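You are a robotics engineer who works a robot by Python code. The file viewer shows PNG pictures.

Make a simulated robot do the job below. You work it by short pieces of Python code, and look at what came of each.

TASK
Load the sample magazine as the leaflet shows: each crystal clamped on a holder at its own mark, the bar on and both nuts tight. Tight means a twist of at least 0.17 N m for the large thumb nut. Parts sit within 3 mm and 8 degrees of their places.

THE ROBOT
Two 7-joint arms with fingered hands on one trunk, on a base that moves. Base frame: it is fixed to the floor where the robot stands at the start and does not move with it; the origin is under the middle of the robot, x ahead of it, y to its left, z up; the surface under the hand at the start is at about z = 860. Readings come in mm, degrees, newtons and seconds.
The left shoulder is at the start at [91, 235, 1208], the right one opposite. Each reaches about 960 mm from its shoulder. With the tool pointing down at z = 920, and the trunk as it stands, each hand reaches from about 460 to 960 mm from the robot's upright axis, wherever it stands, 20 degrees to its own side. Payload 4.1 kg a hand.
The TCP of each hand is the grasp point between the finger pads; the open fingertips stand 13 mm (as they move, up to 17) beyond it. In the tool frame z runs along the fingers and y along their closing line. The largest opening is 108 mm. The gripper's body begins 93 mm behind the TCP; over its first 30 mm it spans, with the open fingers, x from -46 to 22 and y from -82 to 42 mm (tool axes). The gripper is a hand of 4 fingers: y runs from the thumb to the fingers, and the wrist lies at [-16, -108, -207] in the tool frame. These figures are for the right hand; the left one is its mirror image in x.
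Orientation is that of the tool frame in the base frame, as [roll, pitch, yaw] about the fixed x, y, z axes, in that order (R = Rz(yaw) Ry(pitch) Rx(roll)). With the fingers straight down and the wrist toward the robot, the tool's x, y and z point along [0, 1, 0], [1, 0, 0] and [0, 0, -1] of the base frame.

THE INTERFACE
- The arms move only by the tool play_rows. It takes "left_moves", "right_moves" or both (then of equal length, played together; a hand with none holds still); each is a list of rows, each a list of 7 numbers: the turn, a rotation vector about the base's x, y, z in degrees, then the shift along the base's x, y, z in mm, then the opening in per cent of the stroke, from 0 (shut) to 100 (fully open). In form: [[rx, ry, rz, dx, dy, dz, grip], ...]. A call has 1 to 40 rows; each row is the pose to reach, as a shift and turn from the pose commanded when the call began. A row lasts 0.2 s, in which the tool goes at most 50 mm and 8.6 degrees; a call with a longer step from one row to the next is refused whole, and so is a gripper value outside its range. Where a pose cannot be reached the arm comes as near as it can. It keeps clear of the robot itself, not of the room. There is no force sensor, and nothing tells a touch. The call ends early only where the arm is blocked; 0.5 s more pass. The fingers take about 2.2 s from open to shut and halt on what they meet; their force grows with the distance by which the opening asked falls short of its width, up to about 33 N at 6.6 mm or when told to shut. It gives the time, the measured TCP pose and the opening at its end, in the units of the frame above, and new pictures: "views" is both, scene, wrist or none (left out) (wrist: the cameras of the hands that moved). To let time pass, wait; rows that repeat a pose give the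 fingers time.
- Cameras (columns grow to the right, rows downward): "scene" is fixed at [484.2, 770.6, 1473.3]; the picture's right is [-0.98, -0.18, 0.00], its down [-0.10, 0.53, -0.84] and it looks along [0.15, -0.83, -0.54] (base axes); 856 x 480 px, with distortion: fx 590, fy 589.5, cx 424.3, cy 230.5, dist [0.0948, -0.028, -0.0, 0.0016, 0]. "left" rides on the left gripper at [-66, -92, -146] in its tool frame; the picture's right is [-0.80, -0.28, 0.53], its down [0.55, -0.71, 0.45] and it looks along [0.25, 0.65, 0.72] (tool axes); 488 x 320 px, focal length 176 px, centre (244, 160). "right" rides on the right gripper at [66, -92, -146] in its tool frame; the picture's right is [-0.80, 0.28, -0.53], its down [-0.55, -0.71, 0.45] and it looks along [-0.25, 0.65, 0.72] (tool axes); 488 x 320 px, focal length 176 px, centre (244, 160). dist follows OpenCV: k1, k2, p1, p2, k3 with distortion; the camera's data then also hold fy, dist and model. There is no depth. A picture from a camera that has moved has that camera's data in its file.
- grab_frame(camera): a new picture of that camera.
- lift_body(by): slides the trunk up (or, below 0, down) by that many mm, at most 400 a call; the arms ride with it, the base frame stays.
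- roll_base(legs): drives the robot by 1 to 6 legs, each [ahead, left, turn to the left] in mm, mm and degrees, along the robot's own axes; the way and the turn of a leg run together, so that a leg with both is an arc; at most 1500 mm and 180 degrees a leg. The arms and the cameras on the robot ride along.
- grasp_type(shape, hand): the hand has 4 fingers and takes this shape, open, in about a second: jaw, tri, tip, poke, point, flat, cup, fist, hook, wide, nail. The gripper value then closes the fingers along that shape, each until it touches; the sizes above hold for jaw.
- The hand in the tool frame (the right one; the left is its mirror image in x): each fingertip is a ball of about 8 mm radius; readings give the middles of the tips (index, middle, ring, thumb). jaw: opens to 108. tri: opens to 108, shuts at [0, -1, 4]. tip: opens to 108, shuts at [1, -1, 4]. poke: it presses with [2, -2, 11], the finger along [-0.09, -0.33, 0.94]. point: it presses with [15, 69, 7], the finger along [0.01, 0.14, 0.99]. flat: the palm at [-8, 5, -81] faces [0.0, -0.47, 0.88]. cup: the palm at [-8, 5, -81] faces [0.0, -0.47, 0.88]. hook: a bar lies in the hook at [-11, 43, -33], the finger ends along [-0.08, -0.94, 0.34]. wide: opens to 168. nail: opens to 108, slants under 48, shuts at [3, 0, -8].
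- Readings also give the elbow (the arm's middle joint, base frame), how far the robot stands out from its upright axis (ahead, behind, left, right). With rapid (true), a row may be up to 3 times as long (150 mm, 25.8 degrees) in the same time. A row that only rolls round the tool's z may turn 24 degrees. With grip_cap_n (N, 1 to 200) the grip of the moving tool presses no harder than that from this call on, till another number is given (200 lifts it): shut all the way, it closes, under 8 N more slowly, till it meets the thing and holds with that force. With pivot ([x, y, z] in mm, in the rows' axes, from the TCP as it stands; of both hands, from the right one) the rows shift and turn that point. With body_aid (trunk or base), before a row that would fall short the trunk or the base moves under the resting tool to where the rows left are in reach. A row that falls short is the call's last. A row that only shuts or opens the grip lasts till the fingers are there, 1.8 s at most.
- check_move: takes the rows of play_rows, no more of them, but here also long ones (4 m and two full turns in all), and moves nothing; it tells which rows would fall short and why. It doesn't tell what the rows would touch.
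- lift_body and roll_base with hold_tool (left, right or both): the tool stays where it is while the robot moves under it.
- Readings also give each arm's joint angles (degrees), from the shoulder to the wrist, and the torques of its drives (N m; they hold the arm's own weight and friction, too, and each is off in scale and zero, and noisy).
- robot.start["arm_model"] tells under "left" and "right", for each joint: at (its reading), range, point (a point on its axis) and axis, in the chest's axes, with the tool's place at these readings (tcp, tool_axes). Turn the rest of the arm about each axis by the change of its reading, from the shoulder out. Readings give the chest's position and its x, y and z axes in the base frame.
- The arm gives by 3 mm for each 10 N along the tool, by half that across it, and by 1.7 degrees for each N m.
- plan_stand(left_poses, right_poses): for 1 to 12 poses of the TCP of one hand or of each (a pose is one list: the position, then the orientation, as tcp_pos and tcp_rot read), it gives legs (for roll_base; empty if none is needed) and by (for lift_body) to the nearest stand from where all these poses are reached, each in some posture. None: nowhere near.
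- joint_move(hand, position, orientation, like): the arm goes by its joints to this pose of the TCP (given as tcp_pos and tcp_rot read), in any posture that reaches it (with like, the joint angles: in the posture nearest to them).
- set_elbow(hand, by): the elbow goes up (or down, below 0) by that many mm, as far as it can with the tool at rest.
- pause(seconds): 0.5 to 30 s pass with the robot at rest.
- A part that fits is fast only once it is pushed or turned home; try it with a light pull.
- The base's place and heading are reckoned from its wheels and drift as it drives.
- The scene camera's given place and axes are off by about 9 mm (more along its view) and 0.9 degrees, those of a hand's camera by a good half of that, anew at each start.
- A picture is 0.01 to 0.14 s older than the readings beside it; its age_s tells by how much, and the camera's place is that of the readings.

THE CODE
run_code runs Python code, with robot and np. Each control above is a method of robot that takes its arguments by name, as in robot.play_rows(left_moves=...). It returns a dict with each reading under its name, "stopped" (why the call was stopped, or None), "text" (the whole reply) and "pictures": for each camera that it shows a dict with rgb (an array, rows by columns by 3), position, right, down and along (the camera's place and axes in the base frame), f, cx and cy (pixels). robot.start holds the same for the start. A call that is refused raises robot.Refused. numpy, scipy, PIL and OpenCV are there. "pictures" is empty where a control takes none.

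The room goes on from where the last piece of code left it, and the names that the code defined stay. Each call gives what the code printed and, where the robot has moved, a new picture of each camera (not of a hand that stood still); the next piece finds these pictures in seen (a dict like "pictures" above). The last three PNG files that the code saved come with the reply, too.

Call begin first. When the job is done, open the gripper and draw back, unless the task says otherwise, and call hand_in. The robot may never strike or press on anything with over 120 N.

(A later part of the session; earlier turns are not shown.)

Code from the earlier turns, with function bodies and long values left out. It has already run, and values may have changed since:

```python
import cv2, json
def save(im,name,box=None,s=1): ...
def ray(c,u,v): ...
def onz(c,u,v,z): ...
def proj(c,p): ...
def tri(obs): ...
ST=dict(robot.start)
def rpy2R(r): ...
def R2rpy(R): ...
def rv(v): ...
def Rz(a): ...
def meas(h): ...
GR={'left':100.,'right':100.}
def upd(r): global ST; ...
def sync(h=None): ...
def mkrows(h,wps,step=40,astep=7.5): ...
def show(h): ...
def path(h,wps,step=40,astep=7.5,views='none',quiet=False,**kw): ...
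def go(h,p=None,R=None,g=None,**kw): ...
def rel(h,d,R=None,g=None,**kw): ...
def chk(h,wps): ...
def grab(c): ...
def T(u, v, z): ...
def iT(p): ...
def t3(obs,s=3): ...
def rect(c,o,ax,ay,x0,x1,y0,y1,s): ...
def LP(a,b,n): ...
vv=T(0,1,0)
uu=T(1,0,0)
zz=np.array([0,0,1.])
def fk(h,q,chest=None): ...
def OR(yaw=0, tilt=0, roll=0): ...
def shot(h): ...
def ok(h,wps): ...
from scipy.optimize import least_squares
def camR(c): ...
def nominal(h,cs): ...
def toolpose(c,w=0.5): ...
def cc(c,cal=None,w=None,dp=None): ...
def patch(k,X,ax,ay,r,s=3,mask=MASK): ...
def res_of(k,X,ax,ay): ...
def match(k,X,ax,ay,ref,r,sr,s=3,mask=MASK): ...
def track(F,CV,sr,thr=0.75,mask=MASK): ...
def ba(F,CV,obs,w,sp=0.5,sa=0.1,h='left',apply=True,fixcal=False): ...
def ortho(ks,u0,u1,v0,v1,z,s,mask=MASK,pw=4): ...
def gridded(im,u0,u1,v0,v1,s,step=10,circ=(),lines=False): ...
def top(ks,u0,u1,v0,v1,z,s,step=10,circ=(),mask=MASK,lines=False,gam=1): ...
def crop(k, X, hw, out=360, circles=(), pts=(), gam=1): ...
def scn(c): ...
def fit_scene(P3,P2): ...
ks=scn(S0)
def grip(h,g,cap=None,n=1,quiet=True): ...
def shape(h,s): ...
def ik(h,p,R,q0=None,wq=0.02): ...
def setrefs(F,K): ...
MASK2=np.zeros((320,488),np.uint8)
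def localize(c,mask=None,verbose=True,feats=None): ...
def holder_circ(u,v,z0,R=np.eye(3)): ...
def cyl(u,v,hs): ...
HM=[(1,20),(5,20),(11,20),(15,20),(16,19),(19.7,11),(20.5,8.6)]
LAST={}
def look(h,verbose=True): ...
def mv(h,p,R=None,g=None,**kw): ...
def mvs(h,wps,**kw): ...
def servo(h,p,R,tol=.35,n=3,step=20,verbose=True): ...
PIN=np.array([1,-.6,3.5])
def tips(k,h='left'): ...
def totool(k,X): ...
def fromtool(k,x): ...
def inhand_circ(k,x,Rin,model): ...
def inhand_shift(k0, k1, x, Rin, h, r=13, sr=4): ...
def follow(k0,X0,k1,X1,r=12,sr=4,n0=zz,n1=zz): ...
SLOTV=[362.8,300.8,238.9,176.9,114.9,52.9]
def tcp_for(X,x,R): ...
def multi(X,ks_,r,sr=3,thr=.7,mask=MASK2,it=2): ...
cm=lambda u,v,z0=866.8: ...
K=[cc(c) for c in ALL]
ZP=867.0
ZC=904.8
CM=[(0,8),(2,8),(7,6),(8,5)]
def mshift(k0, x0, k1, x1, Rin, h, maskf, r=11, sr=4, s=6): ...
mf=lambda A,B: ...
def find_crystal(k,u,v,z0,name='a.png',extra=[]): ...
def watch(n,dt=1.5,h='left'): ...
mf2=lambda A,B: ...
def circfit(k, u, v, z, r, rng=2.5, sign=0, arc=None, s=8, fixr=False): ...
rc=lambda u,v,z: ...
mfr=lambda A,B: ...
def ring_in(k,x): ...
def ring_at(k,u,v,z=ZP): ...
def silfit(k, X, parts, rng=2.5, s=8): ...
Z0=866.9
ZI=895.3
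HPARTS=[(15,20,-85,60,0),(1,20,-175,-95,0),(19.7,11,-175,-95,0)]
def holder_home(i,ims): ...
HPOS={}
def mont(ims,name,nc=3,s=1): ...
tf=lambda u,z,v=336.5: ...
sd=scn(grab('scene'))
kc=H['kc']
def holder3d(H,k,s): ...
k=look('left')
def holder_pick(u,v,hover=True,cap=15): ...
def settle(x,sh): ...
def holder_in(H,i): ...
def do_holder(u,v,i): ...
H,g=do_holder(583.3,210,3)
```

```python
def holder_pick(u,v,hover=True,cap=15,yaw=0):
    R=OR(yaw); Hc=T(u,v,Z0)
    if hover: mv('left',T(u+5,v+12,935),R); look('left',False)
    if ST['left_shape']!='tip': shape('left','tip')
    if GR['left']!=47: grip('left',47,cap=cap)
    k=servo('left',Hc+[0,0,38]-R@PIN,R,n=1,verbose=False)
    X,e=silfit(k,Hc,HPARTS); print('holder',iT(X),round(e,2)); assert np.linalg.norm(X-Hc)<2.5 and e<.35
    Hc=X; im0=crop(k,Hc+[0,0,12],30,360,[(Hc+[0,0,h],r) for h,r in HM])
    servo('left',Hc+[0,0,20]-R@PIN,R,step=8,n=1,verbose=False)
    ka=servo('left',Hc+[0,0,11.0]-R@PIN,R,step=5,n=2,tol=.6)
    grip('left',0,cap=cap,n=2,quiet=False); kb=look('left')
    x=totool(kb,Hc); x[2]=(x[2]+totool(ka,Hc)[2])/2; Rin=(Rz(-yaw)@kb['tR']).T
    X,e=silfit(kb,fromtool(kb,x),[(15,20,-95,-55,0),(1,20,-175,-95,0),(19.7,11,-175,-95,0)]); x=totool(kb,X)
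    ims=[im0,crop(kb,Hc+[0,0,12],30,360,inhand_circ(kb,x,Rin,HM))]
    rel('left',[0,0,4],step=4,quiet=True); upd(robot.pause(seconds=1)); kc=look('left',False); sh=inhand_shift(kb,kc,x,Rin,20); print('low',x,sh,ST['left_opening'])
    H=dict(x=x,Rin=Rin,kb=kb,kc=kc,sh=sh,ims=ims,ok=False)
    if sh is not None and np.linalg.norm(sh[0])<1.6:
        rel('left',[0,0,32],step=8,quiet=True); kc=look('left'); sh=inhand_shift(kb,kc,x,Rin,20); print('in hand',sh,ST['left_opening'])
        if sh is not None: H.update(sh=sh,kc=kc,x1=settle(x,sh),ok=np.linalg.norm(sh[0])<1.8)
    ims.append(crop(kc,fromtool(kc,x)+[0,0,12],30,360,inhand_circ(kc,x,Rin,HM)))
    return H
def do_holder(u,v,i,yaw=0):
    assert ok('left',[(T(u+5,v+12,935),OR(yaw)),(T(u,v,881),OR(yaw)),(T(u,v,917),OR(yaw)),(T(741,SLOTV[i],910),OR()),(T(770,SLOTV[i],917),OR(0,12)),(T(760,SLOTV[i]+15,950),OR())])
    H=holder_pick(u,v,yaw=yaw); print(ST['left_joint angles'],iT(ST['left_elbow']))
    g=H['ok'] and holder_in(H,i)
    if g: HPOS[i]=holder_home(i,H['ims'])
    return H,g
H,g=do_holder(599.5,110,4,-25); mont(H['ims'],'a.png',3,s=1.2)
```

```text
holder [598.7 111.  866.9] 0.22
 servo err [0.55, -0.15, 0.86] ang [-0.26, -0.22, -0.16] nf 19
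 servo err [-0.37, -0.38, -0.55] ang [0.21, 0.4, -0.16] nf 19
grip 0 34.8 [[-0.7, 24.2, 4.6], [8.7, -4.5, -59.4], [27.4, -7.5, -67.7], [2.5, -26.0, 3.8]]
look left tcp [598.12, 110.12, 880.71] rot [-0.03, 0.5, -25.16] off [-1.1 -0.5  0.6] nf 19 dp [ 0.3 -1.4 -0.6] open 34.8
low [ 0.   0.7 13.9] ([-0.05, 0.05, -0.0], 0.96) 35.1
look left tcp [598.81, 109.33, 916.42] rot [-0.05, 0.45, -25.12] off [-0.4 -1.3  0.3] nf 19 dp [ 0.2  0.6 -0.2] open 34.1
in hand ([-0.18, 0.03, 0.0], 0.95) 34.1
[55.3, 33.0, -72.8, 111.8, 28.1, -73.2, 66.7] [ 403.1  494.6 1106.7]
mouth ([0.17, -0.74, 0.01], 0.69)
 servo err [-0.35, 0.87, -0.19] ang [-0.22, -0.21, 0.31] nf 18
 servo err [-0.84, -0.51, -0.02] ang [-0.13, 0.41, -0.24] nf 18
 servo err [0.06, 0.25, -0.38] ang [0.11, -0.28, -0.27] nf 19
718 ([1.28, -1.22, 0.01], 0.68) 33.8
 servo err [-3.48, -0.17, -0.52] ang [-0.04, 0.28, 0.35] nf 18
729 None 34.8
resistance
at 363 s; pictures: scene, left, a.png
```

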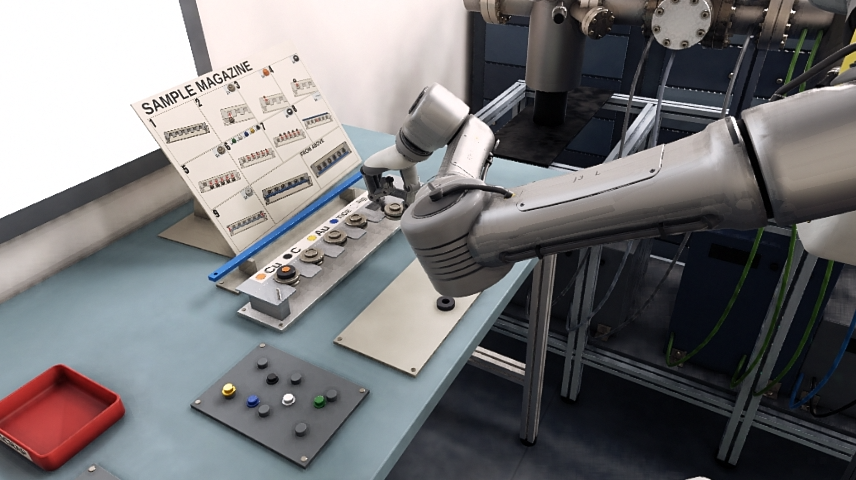

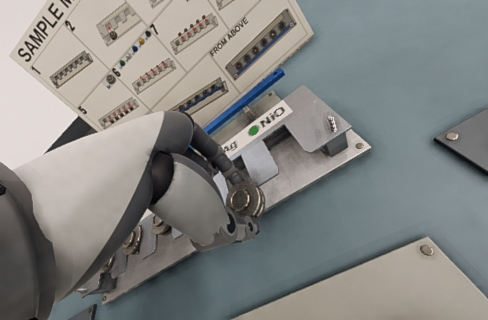

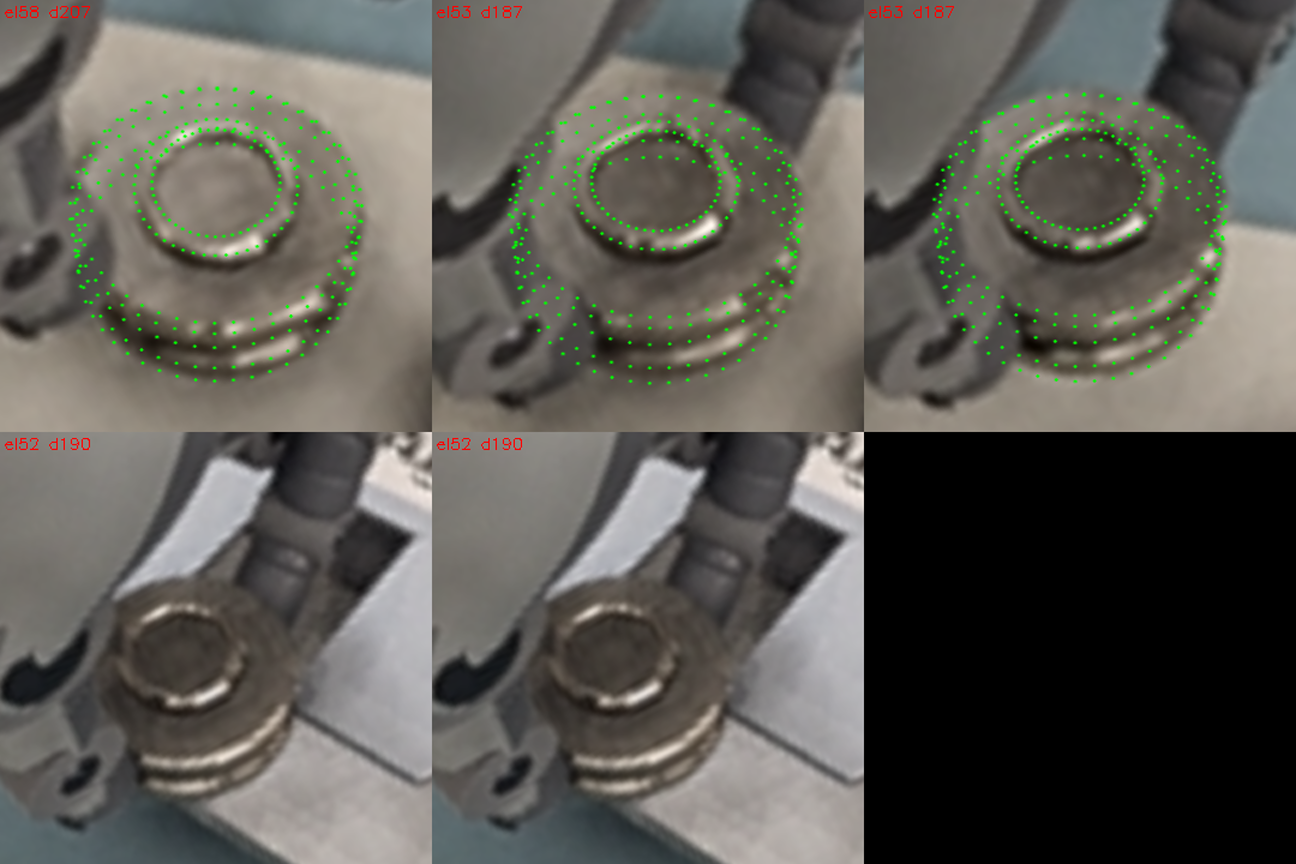

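```python
kj=LAST['left']; sj=scn(seen['scene'])
rel('left',T(-18,0,0),step=6); k=look('left'); sd=scn(grab('scene')); print(ST['left_fingertips'])
x=H['x']; ims=[]
for kx,kk_ in ((H['kc'],H['kc']),(kj,kj),(k,k),(sj,kj),(sd,k)):
    ims.append(crop(kx,fromtool(kk_,x)+[0,0,12],32,480,inhand_circ(kk_,x,H['Rin'],HM)))
ims.append(crop(sd,fromtool(k,x)+[0,0,12],32,480))
mont(ims,'a.png',3)
```

```text
left t=364 pos [ 708.  -136.1  910.5] rpy [-179.8    0.3   70.1] err [ 0.1 -1.2  0.9] aerr [ 0.  -0.2  0.1] open 32.9 stopped None
look left tcp [711.18, 114.63, 910.93] rot [-0.26, 0.25, 0.09] off [-0.1 -0.7  1.3] nf 18 dp [ 0.2 -0.   0.6] open 32.9
[[-0.1, 24.2, 3.6], [9.0, -2.2, -64.0], [27.5, -6.1, -71.2], [1.6, -24.8, 2.3]]
at 364 s; pictures: scene, left, a.png
```

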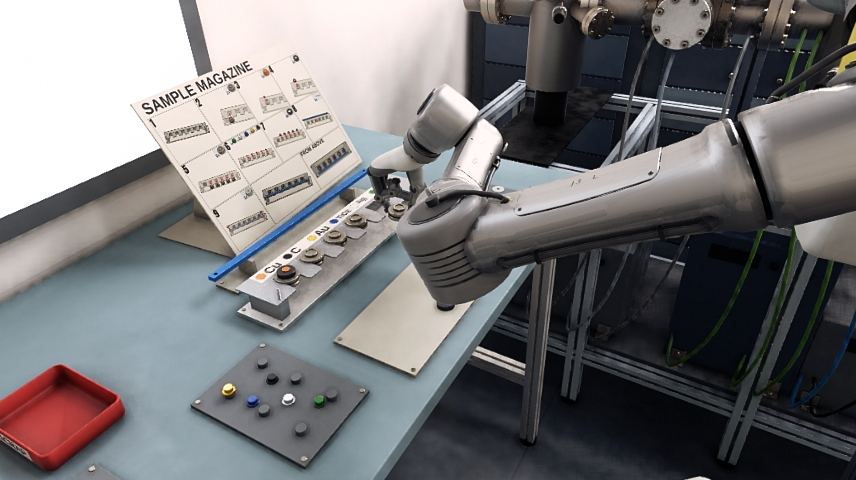

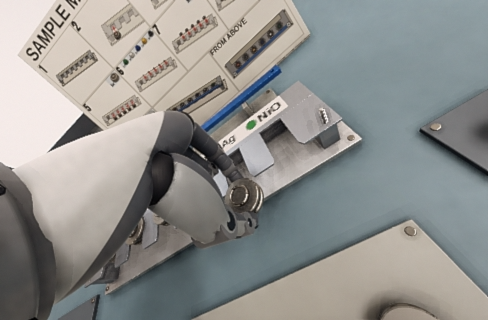

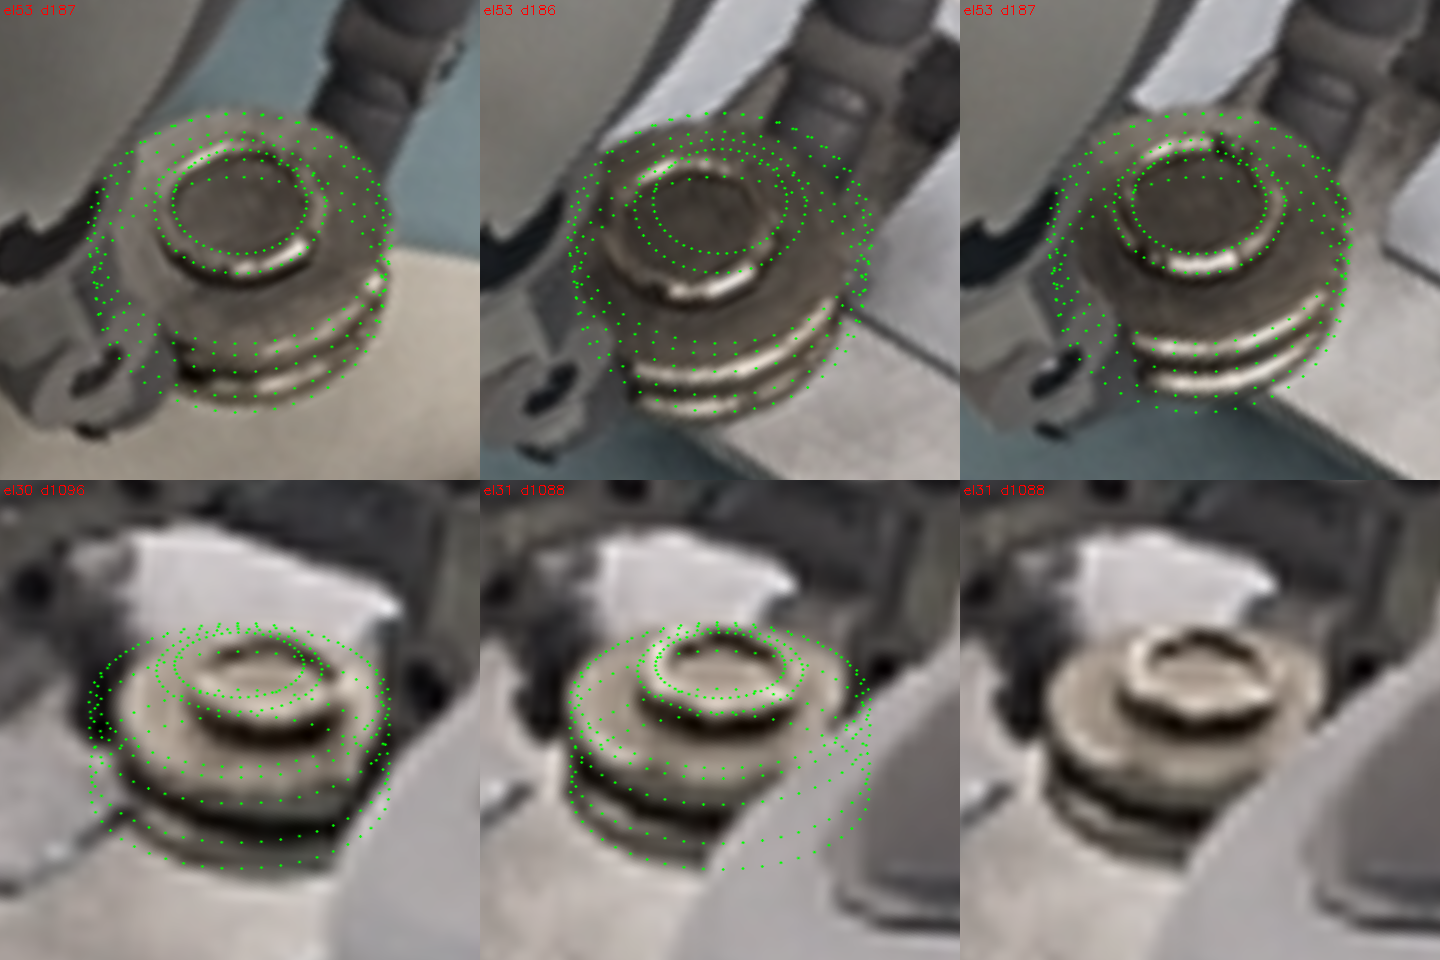

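```python
X,e=silfit(k,fromtool(k,np.array([0,.7,13.7])),[(15,20,-95,-55,0),(15,20,-10,20,0),(1,20,-175,-95,0)]); x1=totool(k,X); print(x1,e)
Rh=H['Rin'].T; v=SLOTV[4]-.2; kref=k; ims=[]; g=True
for u in (718,723,729,741):
    k=servo('left',tcp_for(T(u,v,ZI-.1),x1,Rh),Rh,tol=.45,n=3 if u==718 else 1,step=3)
    sh=inhand_shift(kref,k,x1,H['Rin'],20); Hn=fromtool(k,x1); print(u,sh,ST['left_opening']); ims.append(crop(k,Hn+T(5,0,12),40,360))
    if sh is None or np.linalg.norm(sh[0])>1.3 or iT(Hn)[0]<u-1.6: print('resistance'); g=False; break
if g: HPOS[4]=holder_home(4,ims)
mont(ims,'a.png',3,s=1.2)
```

```text
[ 1.1  1.7 13.7] 0.19802393798524953
 servo err [-0.1, -1.21, -0.64] ang [0.28, 0.23, -0.13] nf 18
 servo err [-0.09, 0.52, 0.29] ang [-0.24, 0.15, -0.02] nf 18
 servo err [-0.3, -0.04, -0.19] ang [-0.09, -0.35, -0.01] nf 19
718 ([-0.0, -0.04, 0.0], 0.91) 33.6
 servo err [-0.39, 0.39, -0.17] ang [0.42, 0.36, -0.03] nf 18
723 ([-0.28, -0.41, 0.0], 0.87) 33.6
 servo err [-1.5, -1.21, -0.43] ang [-0.04, 0.06, -0.08] nf 18
729 ([-1.14, -2.27, 0.02], 0.74) 33.0
resistance
at 368 s; pictures: scene, left, a.png
```

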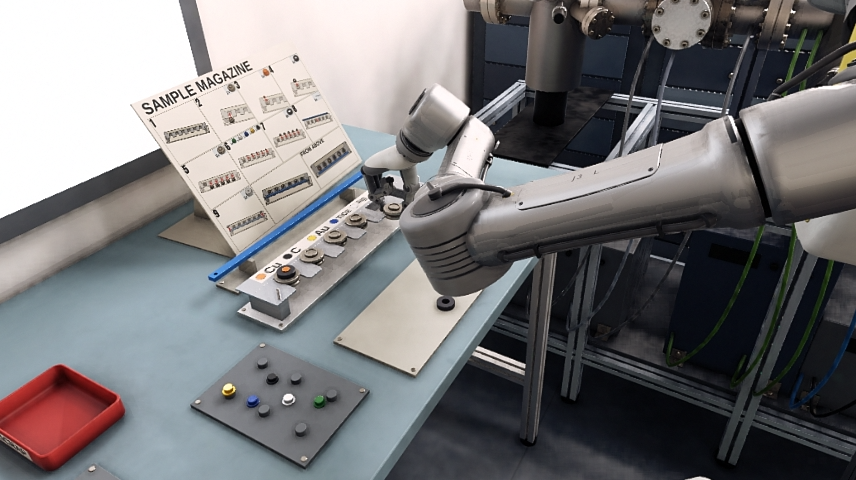

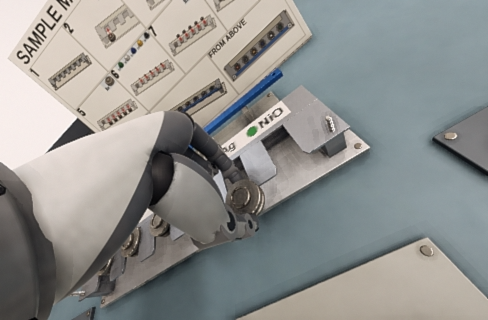

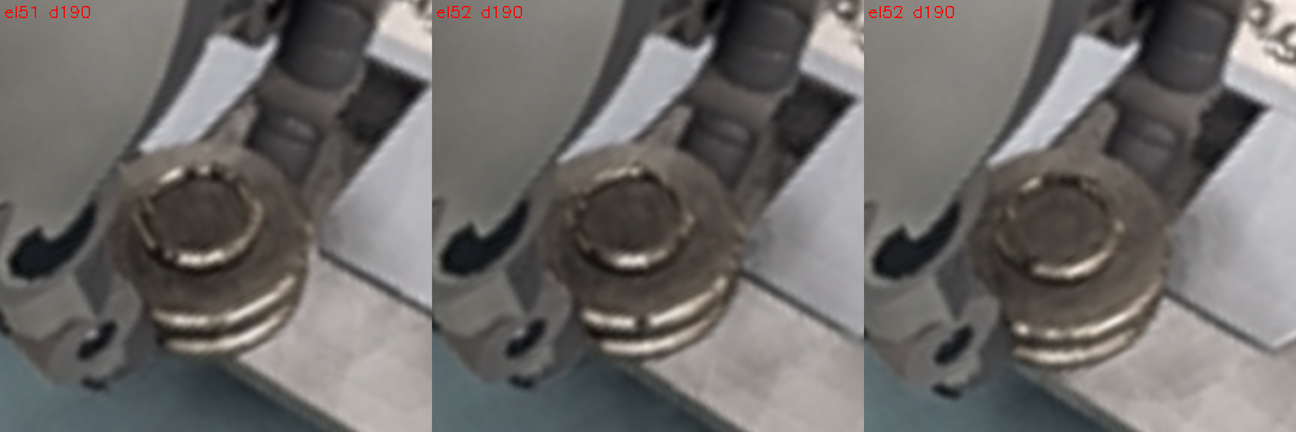

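```python
rel('left',T(-20,0,0),step=6,quiet=True); kk=look('left'); sk=scn(grab('scene'))
mvs('left',[(T(670,150,915),Rh,None,15),(T(602,215,915),Rh,None,20),(T(602,215,890),Rh,None,8)]); k=look('left')
mv('left',tcp_for(T(600,215,Z0+.3),x1,Rh),Rh,step=3); k1=look('left')
grip('left',47); mv('left',T(600,217,908),OR(),step=8); k2=look('left'); X,e=silfit(k2,T(600,215,Z0),HPARTS,rng=4); print(iT(X),e)
mont([crop(kk,fromtool(kk,x1)+[0,0,12],30,480,inhand_circ(kk,x1,H['Rin'],HM)),crop(k1,fromtool(k1,x1)+[0,0,12],30,480,inhand_circ(k1,x1,H['Rin'],HM)),crop(k2,X+[0,0,12],30,480,[(X+[0,0,h],r) for h,r in HM])],'a.png',3)
```

```text
look left tcp [708.21, 113.75, 908.77] rot [-0.16, 0.25, -0.16] off [-0.2 -1.   0.5] nf 18 dp [ 1.   0.1 -0.1] open 34.0
look left tcp [601.56, 214.95, 890.64] rot [-0.16, 0.2, -0.24] off [-0.6 -1.   1.1] nf 7 dp [0.4 0.2 0.2] open 34.0
look left tcp [598.3, 213.56, 880.68] rot [-0.41, 0.74, -0.26] off [-0.7 -1.4  0.9] nf 6 dp [-0.4  0.4 -0.2] open 34.0
look left tcp [600.36, 217.59, 908.21] rot [0.19, -0.07, 0.28] off [-0.4 -0.8  1.1] nf 11 dp [-0.4  0.5 -0.6] open 50.7
[598.4 214.4 866.9] 0.17757435397337318
at 377 s; pictures: scene, left, a.png
```

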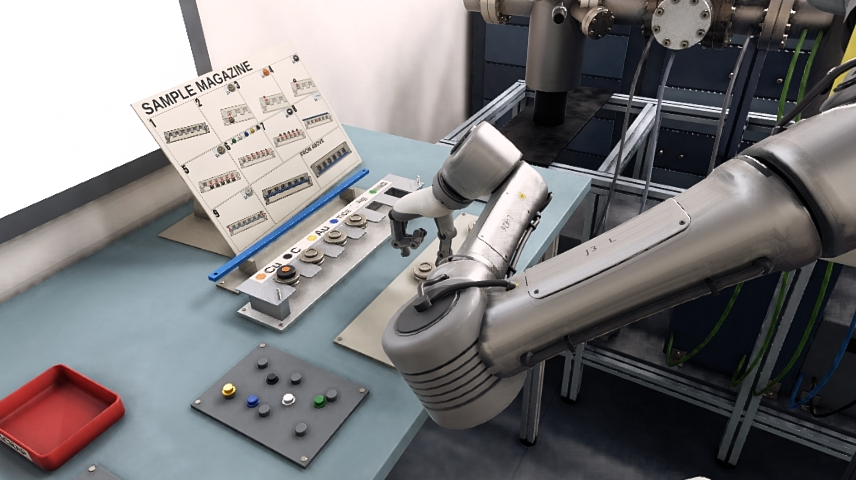

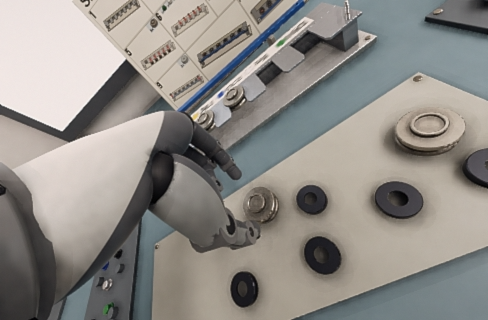

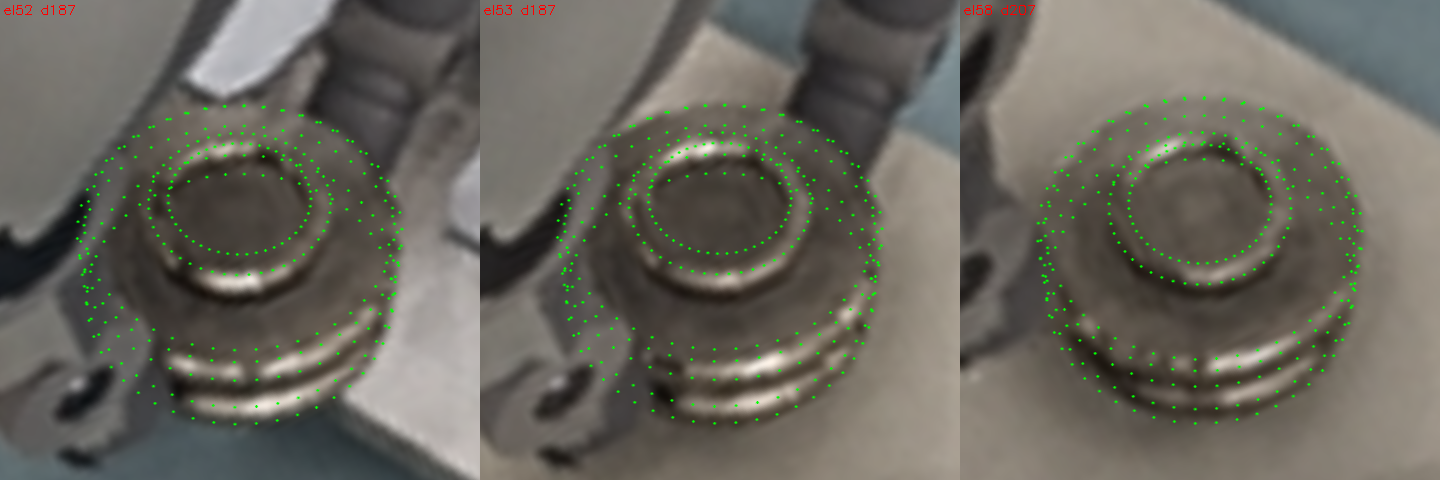

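```python
H=holder_pick(598.4,214.4,hover=False); print(H['ok'])
x1=H['x']+np.array(H['sh'][0]); Rh=H['Rin'].T; v=SLOTV[4]-.4
mvs('left',[(tcp_for(T(685,v,ZI+7),x1,Rh),Rh,None,25),(tcp_for(T(708,v,ZI+.2),x1,Rh),Rh,None,10)]); k=look('left',False)
print(inhand_shift(H['kb'],k,H['x'],H['Rin'],20))
k=servo('left',tcp_for(T(719,v,ZI+.2),x1,Rh),Rh,tol=.4,n=3,step=4); print(inhand_shift(H['kb'],k,H['x'],H['Rin'],20))
sd=scn(grab('scene')); Hn=fromtool(k,x1); print(iT(Hn))
def comb_pts(v,z=ZC): return [T(729.4,v+s*18.2,z-d) for s in(-1,1) for d in(0,3)]+[T(735.4,v+s*15.2,z) for s in(-1,1)]+[T(779.4,v+s*15.2,z) for s in(-1,1)]+[T(729.4,v-43.8,z-d) for d in(0,3)]
mont([crop(k,Hn+T(12,-8,10),40,700,inhand_circ(k,x1,H['Rin'],HM),pts=comb_pts(SLOTV[4])),crop(sd,Hn+T(8,0,10),40,700,inhand_circ(k,x1,H['Rin'],HM),pts=comb_pts(SLOTV[4]))],'a.png',2)
```

```text
holder [598.5 214.1 866.9] 0.24
 servo err [-0.81, 0.03, 0.41] ang [0.34, -0.02, -0.28] nf 6
 servo err [0.75, 0.49, 0.49] ang [-0.12, -0.1, 0.22] nf 6
grip 0 33.7 [[0.3, 22.7, 3.6], [9.4, -3.8, -59.3], [26.9, -6.9, -68.2], [2.4, -27.3, 3.3]]
look left tcp [600.08, 213.45, 881.6] rot [-0.07, -0.19, 0.26] off [-0.5 -1.1  1. ] nf 6 dp [-0.6 -0.1 -0.3] open 33.7
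low [ 0.1 -1.9 14.8] ([-0.03, 0.05, 0.0], 0.98) 33.3
look left tcp [599.39, 213.78, 917.66] rot [-0.09, -0.14, 0.21] off [-1.2 -0.7  1.1] nf 12 dp [0.6 0.4 0.2] open 33.2
in hand ([-0.16, -0.0, 0.0], 0.97) 33.2
True
([-0.18, -0.03, 0.0], 0.86)
 servo err [-0.09, 0.02, -0.59] ang [0.07, 0.14, 0.0] nf 19
 servo err [0.09, 1.13, 0.72] ang [0.07, 0.11, 0.02] nf 19
 servo err [0.55, -0.61, 0.17] ang [-0.25, -0.4, 0.04] nf 19
([-0.17, -0.03, 0.0], 0.87)
[719.7 113.9 895.7]
at 390 s; pictures: scene, left, a.png
```

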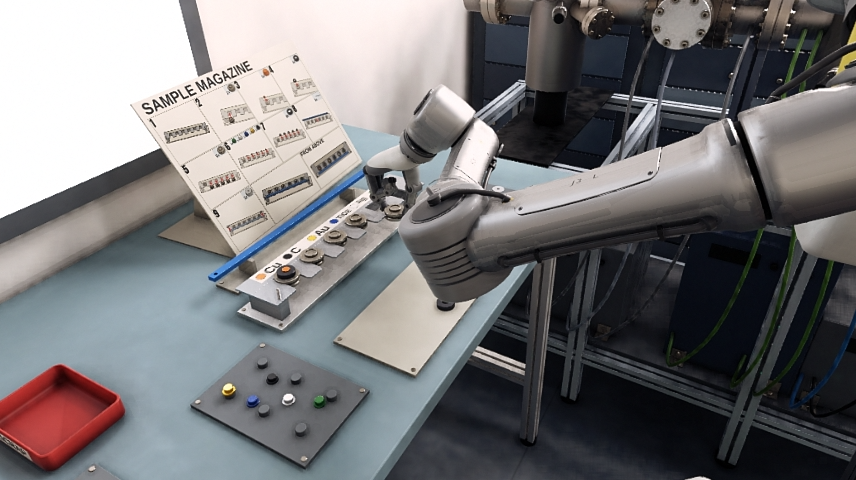

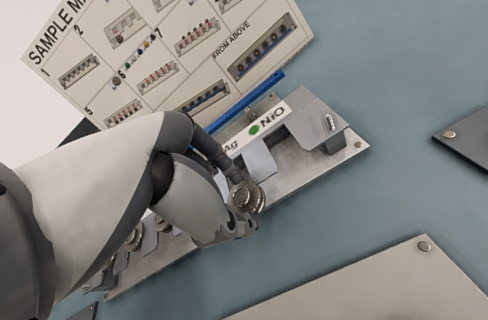

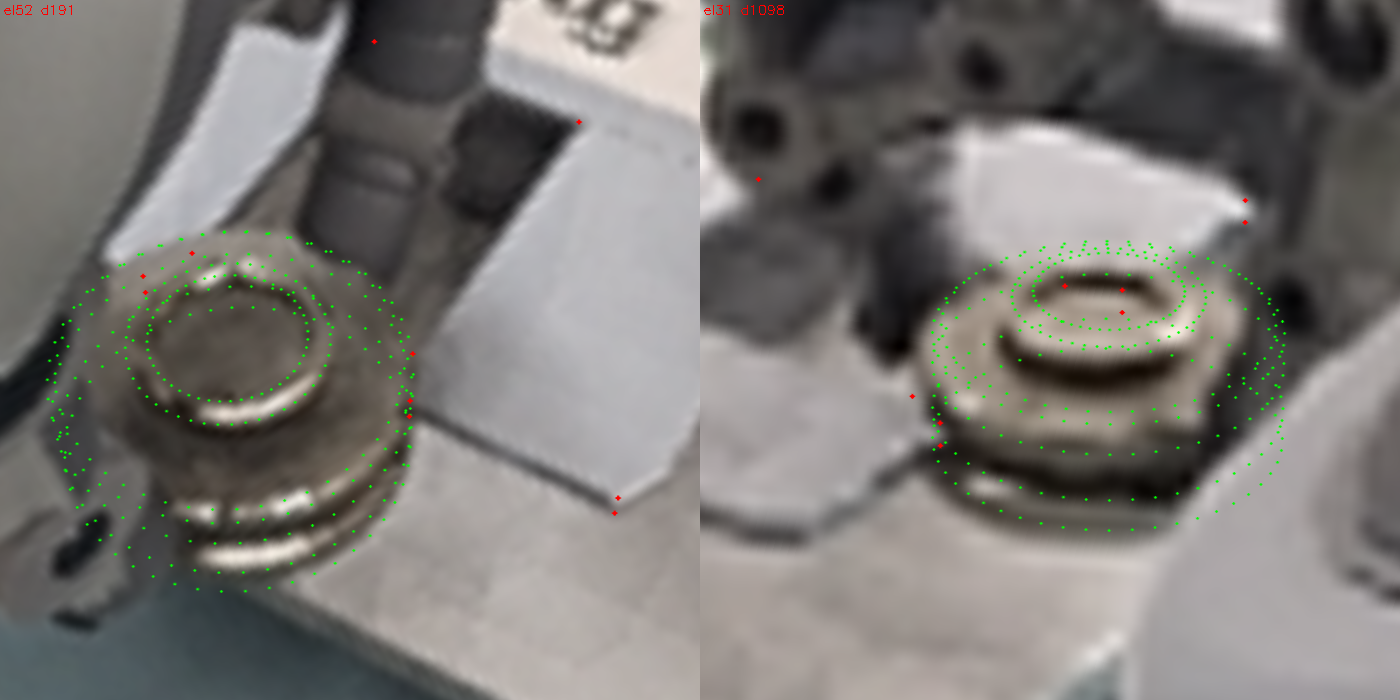

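```python
def enter(H,x1,i,kref):
    Rh=H['Rin'].T; v=SLOTV[i]-.4; ims=H['ims']; z=ZI+.2
    W=[(tcp_for(T(720+.75*j,v,z+[0,.7,1,.7,0,-.7,-1,-.7][j%8]),x1,Rh),Rh,None,50) for j in range(1,12)]+[(tcp_for(T(729,v,z),x1,Rh),Rh,None,50)]
    mvs('left',W); k=look('left'); sh=inhand_shift(kref,k,x1,H['Rin'],20); Hn=fromtool(k,x1); print(iT(Hn),sh); ims.append(crop(k,Hn+T(5,0,12),40,360))
    if sh is None or np.linalg.norm(sh[0])>1.5 or iT(Hn)[0]<727.6: print('resistance'); return False
    k=servo('left',tcp_for(T(741,v,z),x1,Rh),Rh,n=1,step=3); sh=inhand_shift(kref,k,x1,H['Rin'],20); Hn=fromtool(k,x1); print(iT(Hn),sh); ims.append(crop(k,Hn+T(5,0,12),40,360))
    return not(sh is None or np.linalg.norm(sh[0])>1.8 or iT(Hn)[0]<739.3)
H['ims']=[]; g=enter(H,x1,4,k)
if g: HPOS[4]=holder_home(4,H['ims'])
mont(H['ims'],'a.png',3,s=1.3)
```

```text
look left tcp [730.15, 114.28, 910.56] rot [-0.36, -0.21, 0.31] off [-0.5 -1.2  1.8] nf 19 dp [-0.3 -0.   0.3] open 33.0
[728.3 114.1 895.7] ([-0.08, 0.37, 0.0], 0.95)
 servo err [0.78, 0.52, -0.59] ang [0.2, 0.09, -0.08] nf 18
[741.7 115.1 894.9] ([-0.05, 0.21, 0.0], 0.95)
 servo err [0.01, -0.46, 1.34] ang [0.09, -0.01, -0.03] nf 21
 servo err [-0.35, -0.48, -0.05] ang [0.08, 0.04, -0.03] nf 21
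seated at [764.4 115.1 894.8] 0.29
at 402 s; pictures: scene, left, a.png
```

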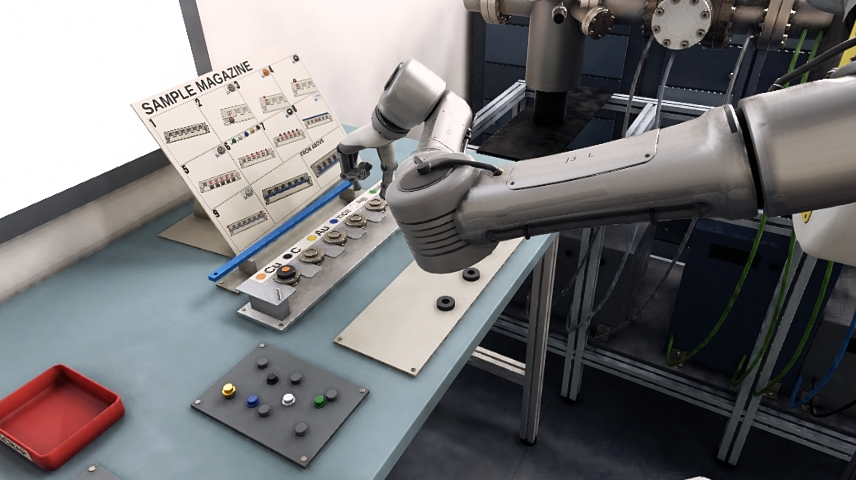

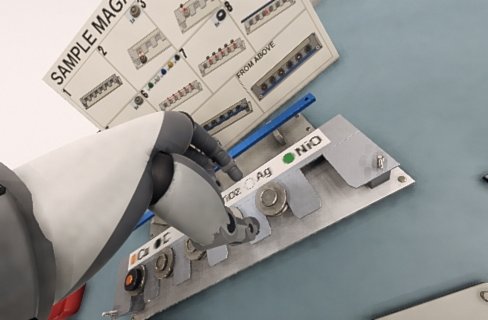

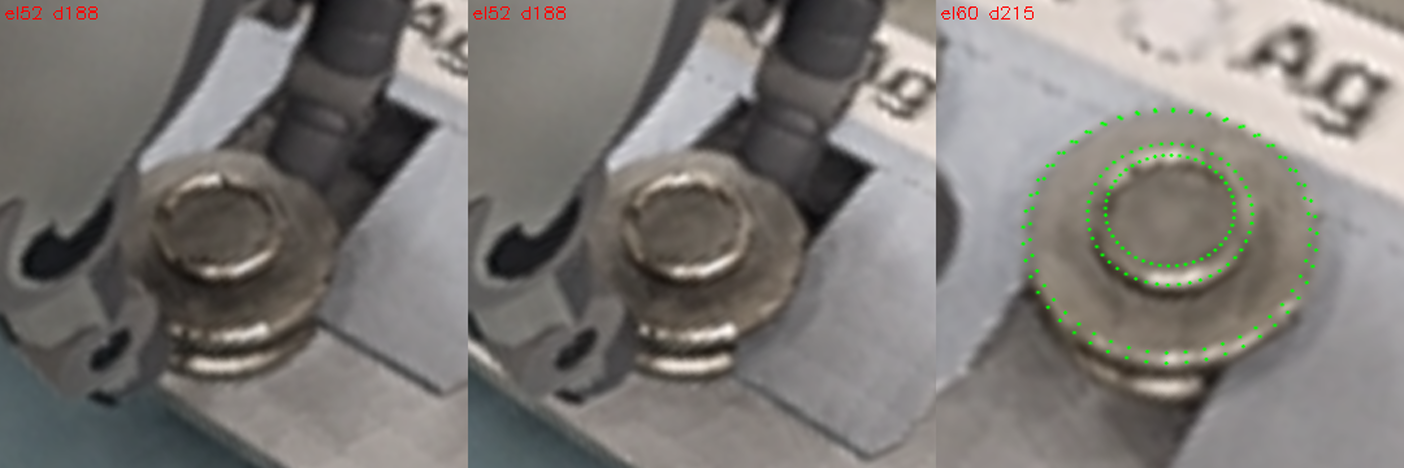

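```python
u,v,yaw,i=578.5,51.5,-35,5
assert ok('left',[(T(u+5,v+12,935),OR(yaw)),(T(u,v,881),OR(yaw)),(T(u,v,917),OR(yaw)),(T(741,SLOTV[i],910),OR()),(T(770,SLOTV[i],917),OR(0,12)),(T(760,SLOTV[i]+15,950),OR())])
H=holder_pick(u,v,yaw=yaw); print(H['ok'],ST['left_joint angles'])
g=False
if H['ok']:
    x1=H['x']+np.array(H['sh'][0]); Rh=H['Rin'].T; v=SLOTV[5]-.4
    mvs('left',[(tcp_for(T(675,v,ZI+7),x1,Rh),Rh,None,20),(tcp_for(T(708,v,ZI+.2),x1,Rh),Rh,None,10)],astep=5); k=look('left',False)
    X,e=silfit(k,fromtool(k,x1),[(15,20,-95,-55,0),(15,20,-10,20,0),(1,20,-175,-95,0)]); print(x1,totool(k,X),e,inhand_shift(H['kb'],k,H['x'],H['Rin'],20))
    k=servo('left',tcp_for(T(718.5,v,ZI+.2),x1,Rh),Rh,tol=.5,n=2,step=4)
    H['ims'].append(crop(k,fromtool(k,x1)+[0,0,12],30,360,inhand_circ(k,x1,H['Rin'],HM)))
    if np.linalg.norm(totool(k,X)[2]-x1[2])<5:
        g=enter(H,x1,5,k)
        if g: HPOS[5]=holder_home(5,H['ims'])
mont(H['ims'],'a.png',4)
```

```text
holder [577.5  52.2 866.9] 0.2
 servo err [0.36, -0.11, -0.06] ang [-0.39, 0.16, 0.33] nf 7
grip 0 36.2 [[-0.7, 24.6, 4.2], [9.1, -4.0, -57.2], [27.4, -7.0, -67.6], [2.1, -25.9, 3.0]]
look left tcp [577.71, 50.71, 881.29] rot [-0.42, -0.13, -34.68] off [-0.4 -0.9  1.3] nf 7 dp [-0.1  0.2  0.2] open 36.2
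low [ 1.3 -0.3 14.4] ([-0.77, -0.21, 0.0], 0.89) 36.2
look left tcp [578.45, 51.16, 916.66] rot [-0.41, -0.12, -34.7] off [ 0.3 -0.5  0.6] nf 6 dp [-0.2 -0.2  0.3] open 35.8
in hand ([-0.78, -0.45, 0.0], 0.86) 35.8
True [57.1, 27.7, -74.7, 110.0, 28.8, -70.2, 61.7]
[ 0.5 -0.7 14.4] [ 0.5 -0.2 14.4] 0.23874339974619474 ([-0.71, -0.81, 0.0], 0.67)
 servo err [-0.2, 0.35, -0.03] ang [0.12, 0.09, -0.16] nf 19
look left tcp [729.4, 51.49, 909.97] rot [-0.27, -0.37, 0.44] off [-0.6 -1.5  1. ] nf 20 dp [ 0.1 -0.  -0.8] open 36.1
[728.8  51.9 895.6] ([-0.54, 0.43, 0.01], 0.86)
 servo err [0.72, 1.08, -0.48] ang [0.0, -0.17, 0.01] nf 19
[741.8  53.6 895. ] ([-0.33, 0.55, 0.0], 0.92)
 servo err [0.21, -0.21, 0.55] ang [-0.22, 0.02, -0.14] nf 17
 servo err [-0.48, -0.7, 0.69] ang [-0.18, 0.12, -0.18] nf 17
seated at [764.4  52.3 894.8] 0.16
at 427 s; pictures: scene, left, a.png
```

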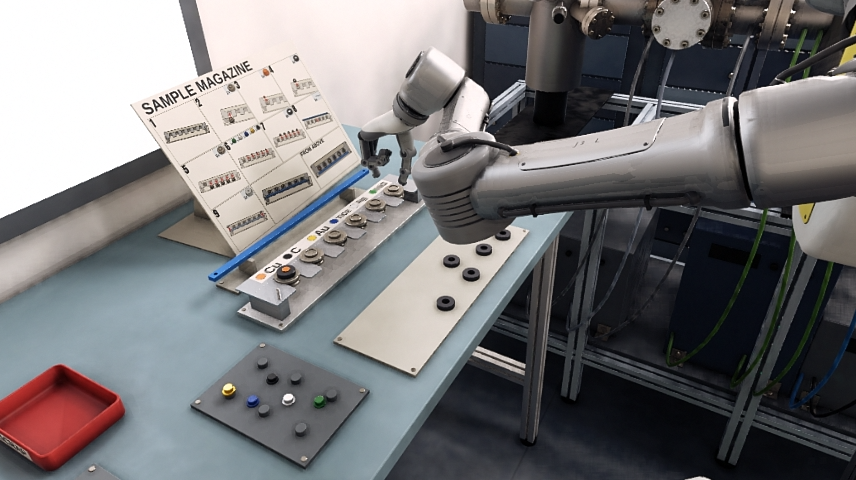

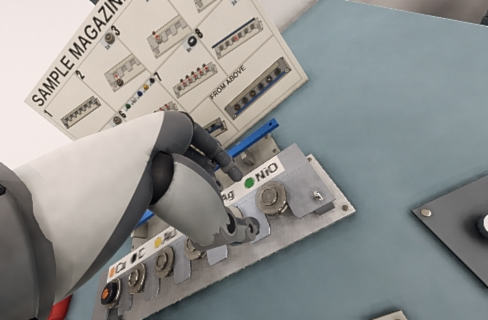

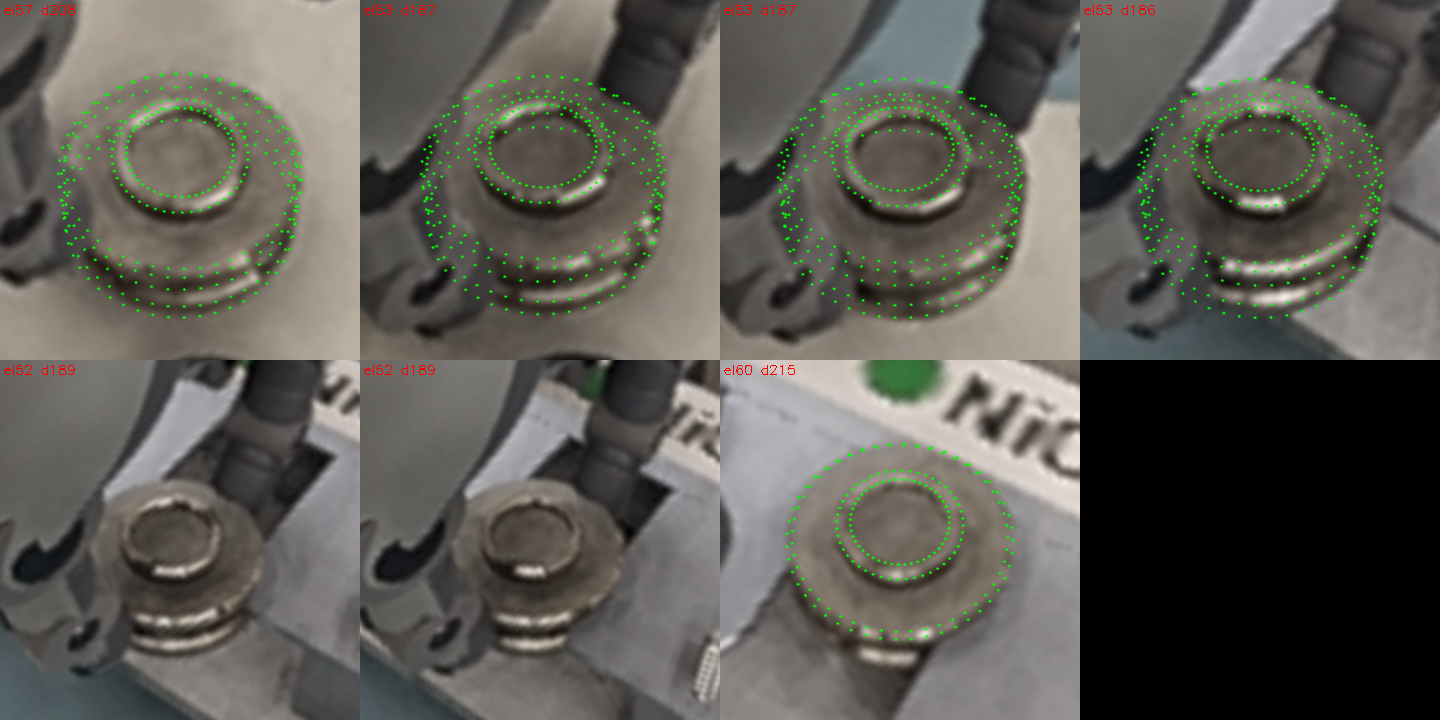

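```python
mv('left',T(690,300,960),OR()); mv('left',T(660,560,945),OR()); shape('left','nail'); grip('left',22,cap=2.5)
KS=[]
for u,v,z,y in [(690,585,920,0),(620,560,915,-25),(670,560,920,35),(600,535,905,0)]:
    mv('left',T(u,v,z),OR(y),step=25); KS.append(look('left'))
CRY=dict(C=[663,511.5,ZP],Au=[694,557.8,874.6],TiO2=[658.5,551.5,ZP],Ag=[620,528,ZP],NiO=[582.5,512.5,ZP])
def cryfit(k,X,parts=((1,8,55,180),(1,8,-180,-55),(7.2,5.9,-40,40)),rng=3,it=3):
    u,v,z=iT(X); cam=iT(k['position']); I=k['rgb'].astype(np.float32); s=8
    for _ in range(it):
        az=np.arctan2(v-cam[1],u-cam[0]); E=[]
        for h,r,a0,a1 in parts:
            t=az+np.radians(np.arange(a0,a1+.1,6)); rs=r+np.arange(-rng,rng+1e-6,1/s)
            Pp=(u+np.cos(t)[:,None]*rs)[...,None]*uu+(v+np.sin(t)[:,None]*rs)[...,None]*vv+(z+h)*zz
            uv=proj(k,Pp.reshape(-1,3)).reshape(len(t),len(rs),2).astype(np.float32)
            g=np.log(25+np.clip(cv2.remap(I,uv[...,0],uv[...,1],cv2.INTER_CUBIC),0,255))
            d=np.linalg.norm(g-g[:,-4:].mean(1,keepdims=True),axis=2)
            for j in range(len(t)):
                m=min(d[j].max(),1.0)
                if m<.25: continue
                i=np.nonzero(d[j]>m*.5)[0].max()
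                if 0<i<len(rs)-5: E.append((u+np.cos(t[j])*rs[i],v+np.sin(t[j])*rs[i],r))
        E=np.array(E); so=least_squares(lambda p:np.r_[np.hypot(E[:,0]-p[0],E[:,1]-p[1])-E[:,2]-p[2],(p[2]-.3)*1.5],[u,v,.3],loss='cauchy',f_scale=.3); u,v=so.x[:2]
    return T(u,v,z),float(np.median(np.abs(so.fun))),float(so.x[2])
ims=[]
for n,(u,v,z) in CRY.items():
    X=T(u,v,z); res=[]
    for k in KS+K[12:19]:
        if patch(k,X,-vv,uu,13,1,MASK2) is None: continue
        try: Y,e,dr=cryfit(k,X)
        except Exception as ex: continue
        res.append(iT(Y))
    res=np.array(res); m=np.median(res,0); print(n,m.round(2).tolist(),len(res),res.std(0).round(2).tolist()); CRY[n]=list(m)
    ims+=[crop(k,T(*m)+[0,0,4],14,300,[(T(*m)+[0,0,h],r) for h,r in CM],gam=.75) for k in KS]
mont(ims,'a.png',4)
```

```text
look left tcp [689.13, 584.99, 918.96] rot [-0.07, 0.07, -0.18] off [-1.2 -1.3 -0.7] nf 5 dp [ 0.2 -0.5  0.3] open 24.8
look left tcp [619.76, 561.37, 916.69] rot [0.31, -0.16, -24.77] off [-1.5  0.   1. ] nf 2 dp [ 0.5  0.3 -0.1] open 24.8
look left tcp [671.02, 557.81, 919.65] rot [-0.01, 0.19, 35.2] off [-0.5 -2.1  0.6] nf 3 dp [ 0.1 -0.2 -0. ] open 24.8
look left tcp [599.88, 535.86, 905.54] rot [0.11, 0.02, -0.34] off [-0.6 -1.3  1.2] nf 3 dp [-0.2  0.5 -0.1] open 24.8
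C [664.17, 512.19, 867.0] 8 [0.19, 0.22, 0.0]
Au [695.33, 557.57, 874.6] 1 [0.0, 0.0, 0.0]
TiO2 [659.57, 552.75, 867.0] 4 [0.24, 0.13, 0.0]
Ag [621.21, 528.97, 867.0] 7 [0.28, 0.23, 0.0]
NiO [583.0, 513.2, 867.0] 8 [0.45, 0.41, 0.0]
at 440 s; pictures: scene, left, a.png
```

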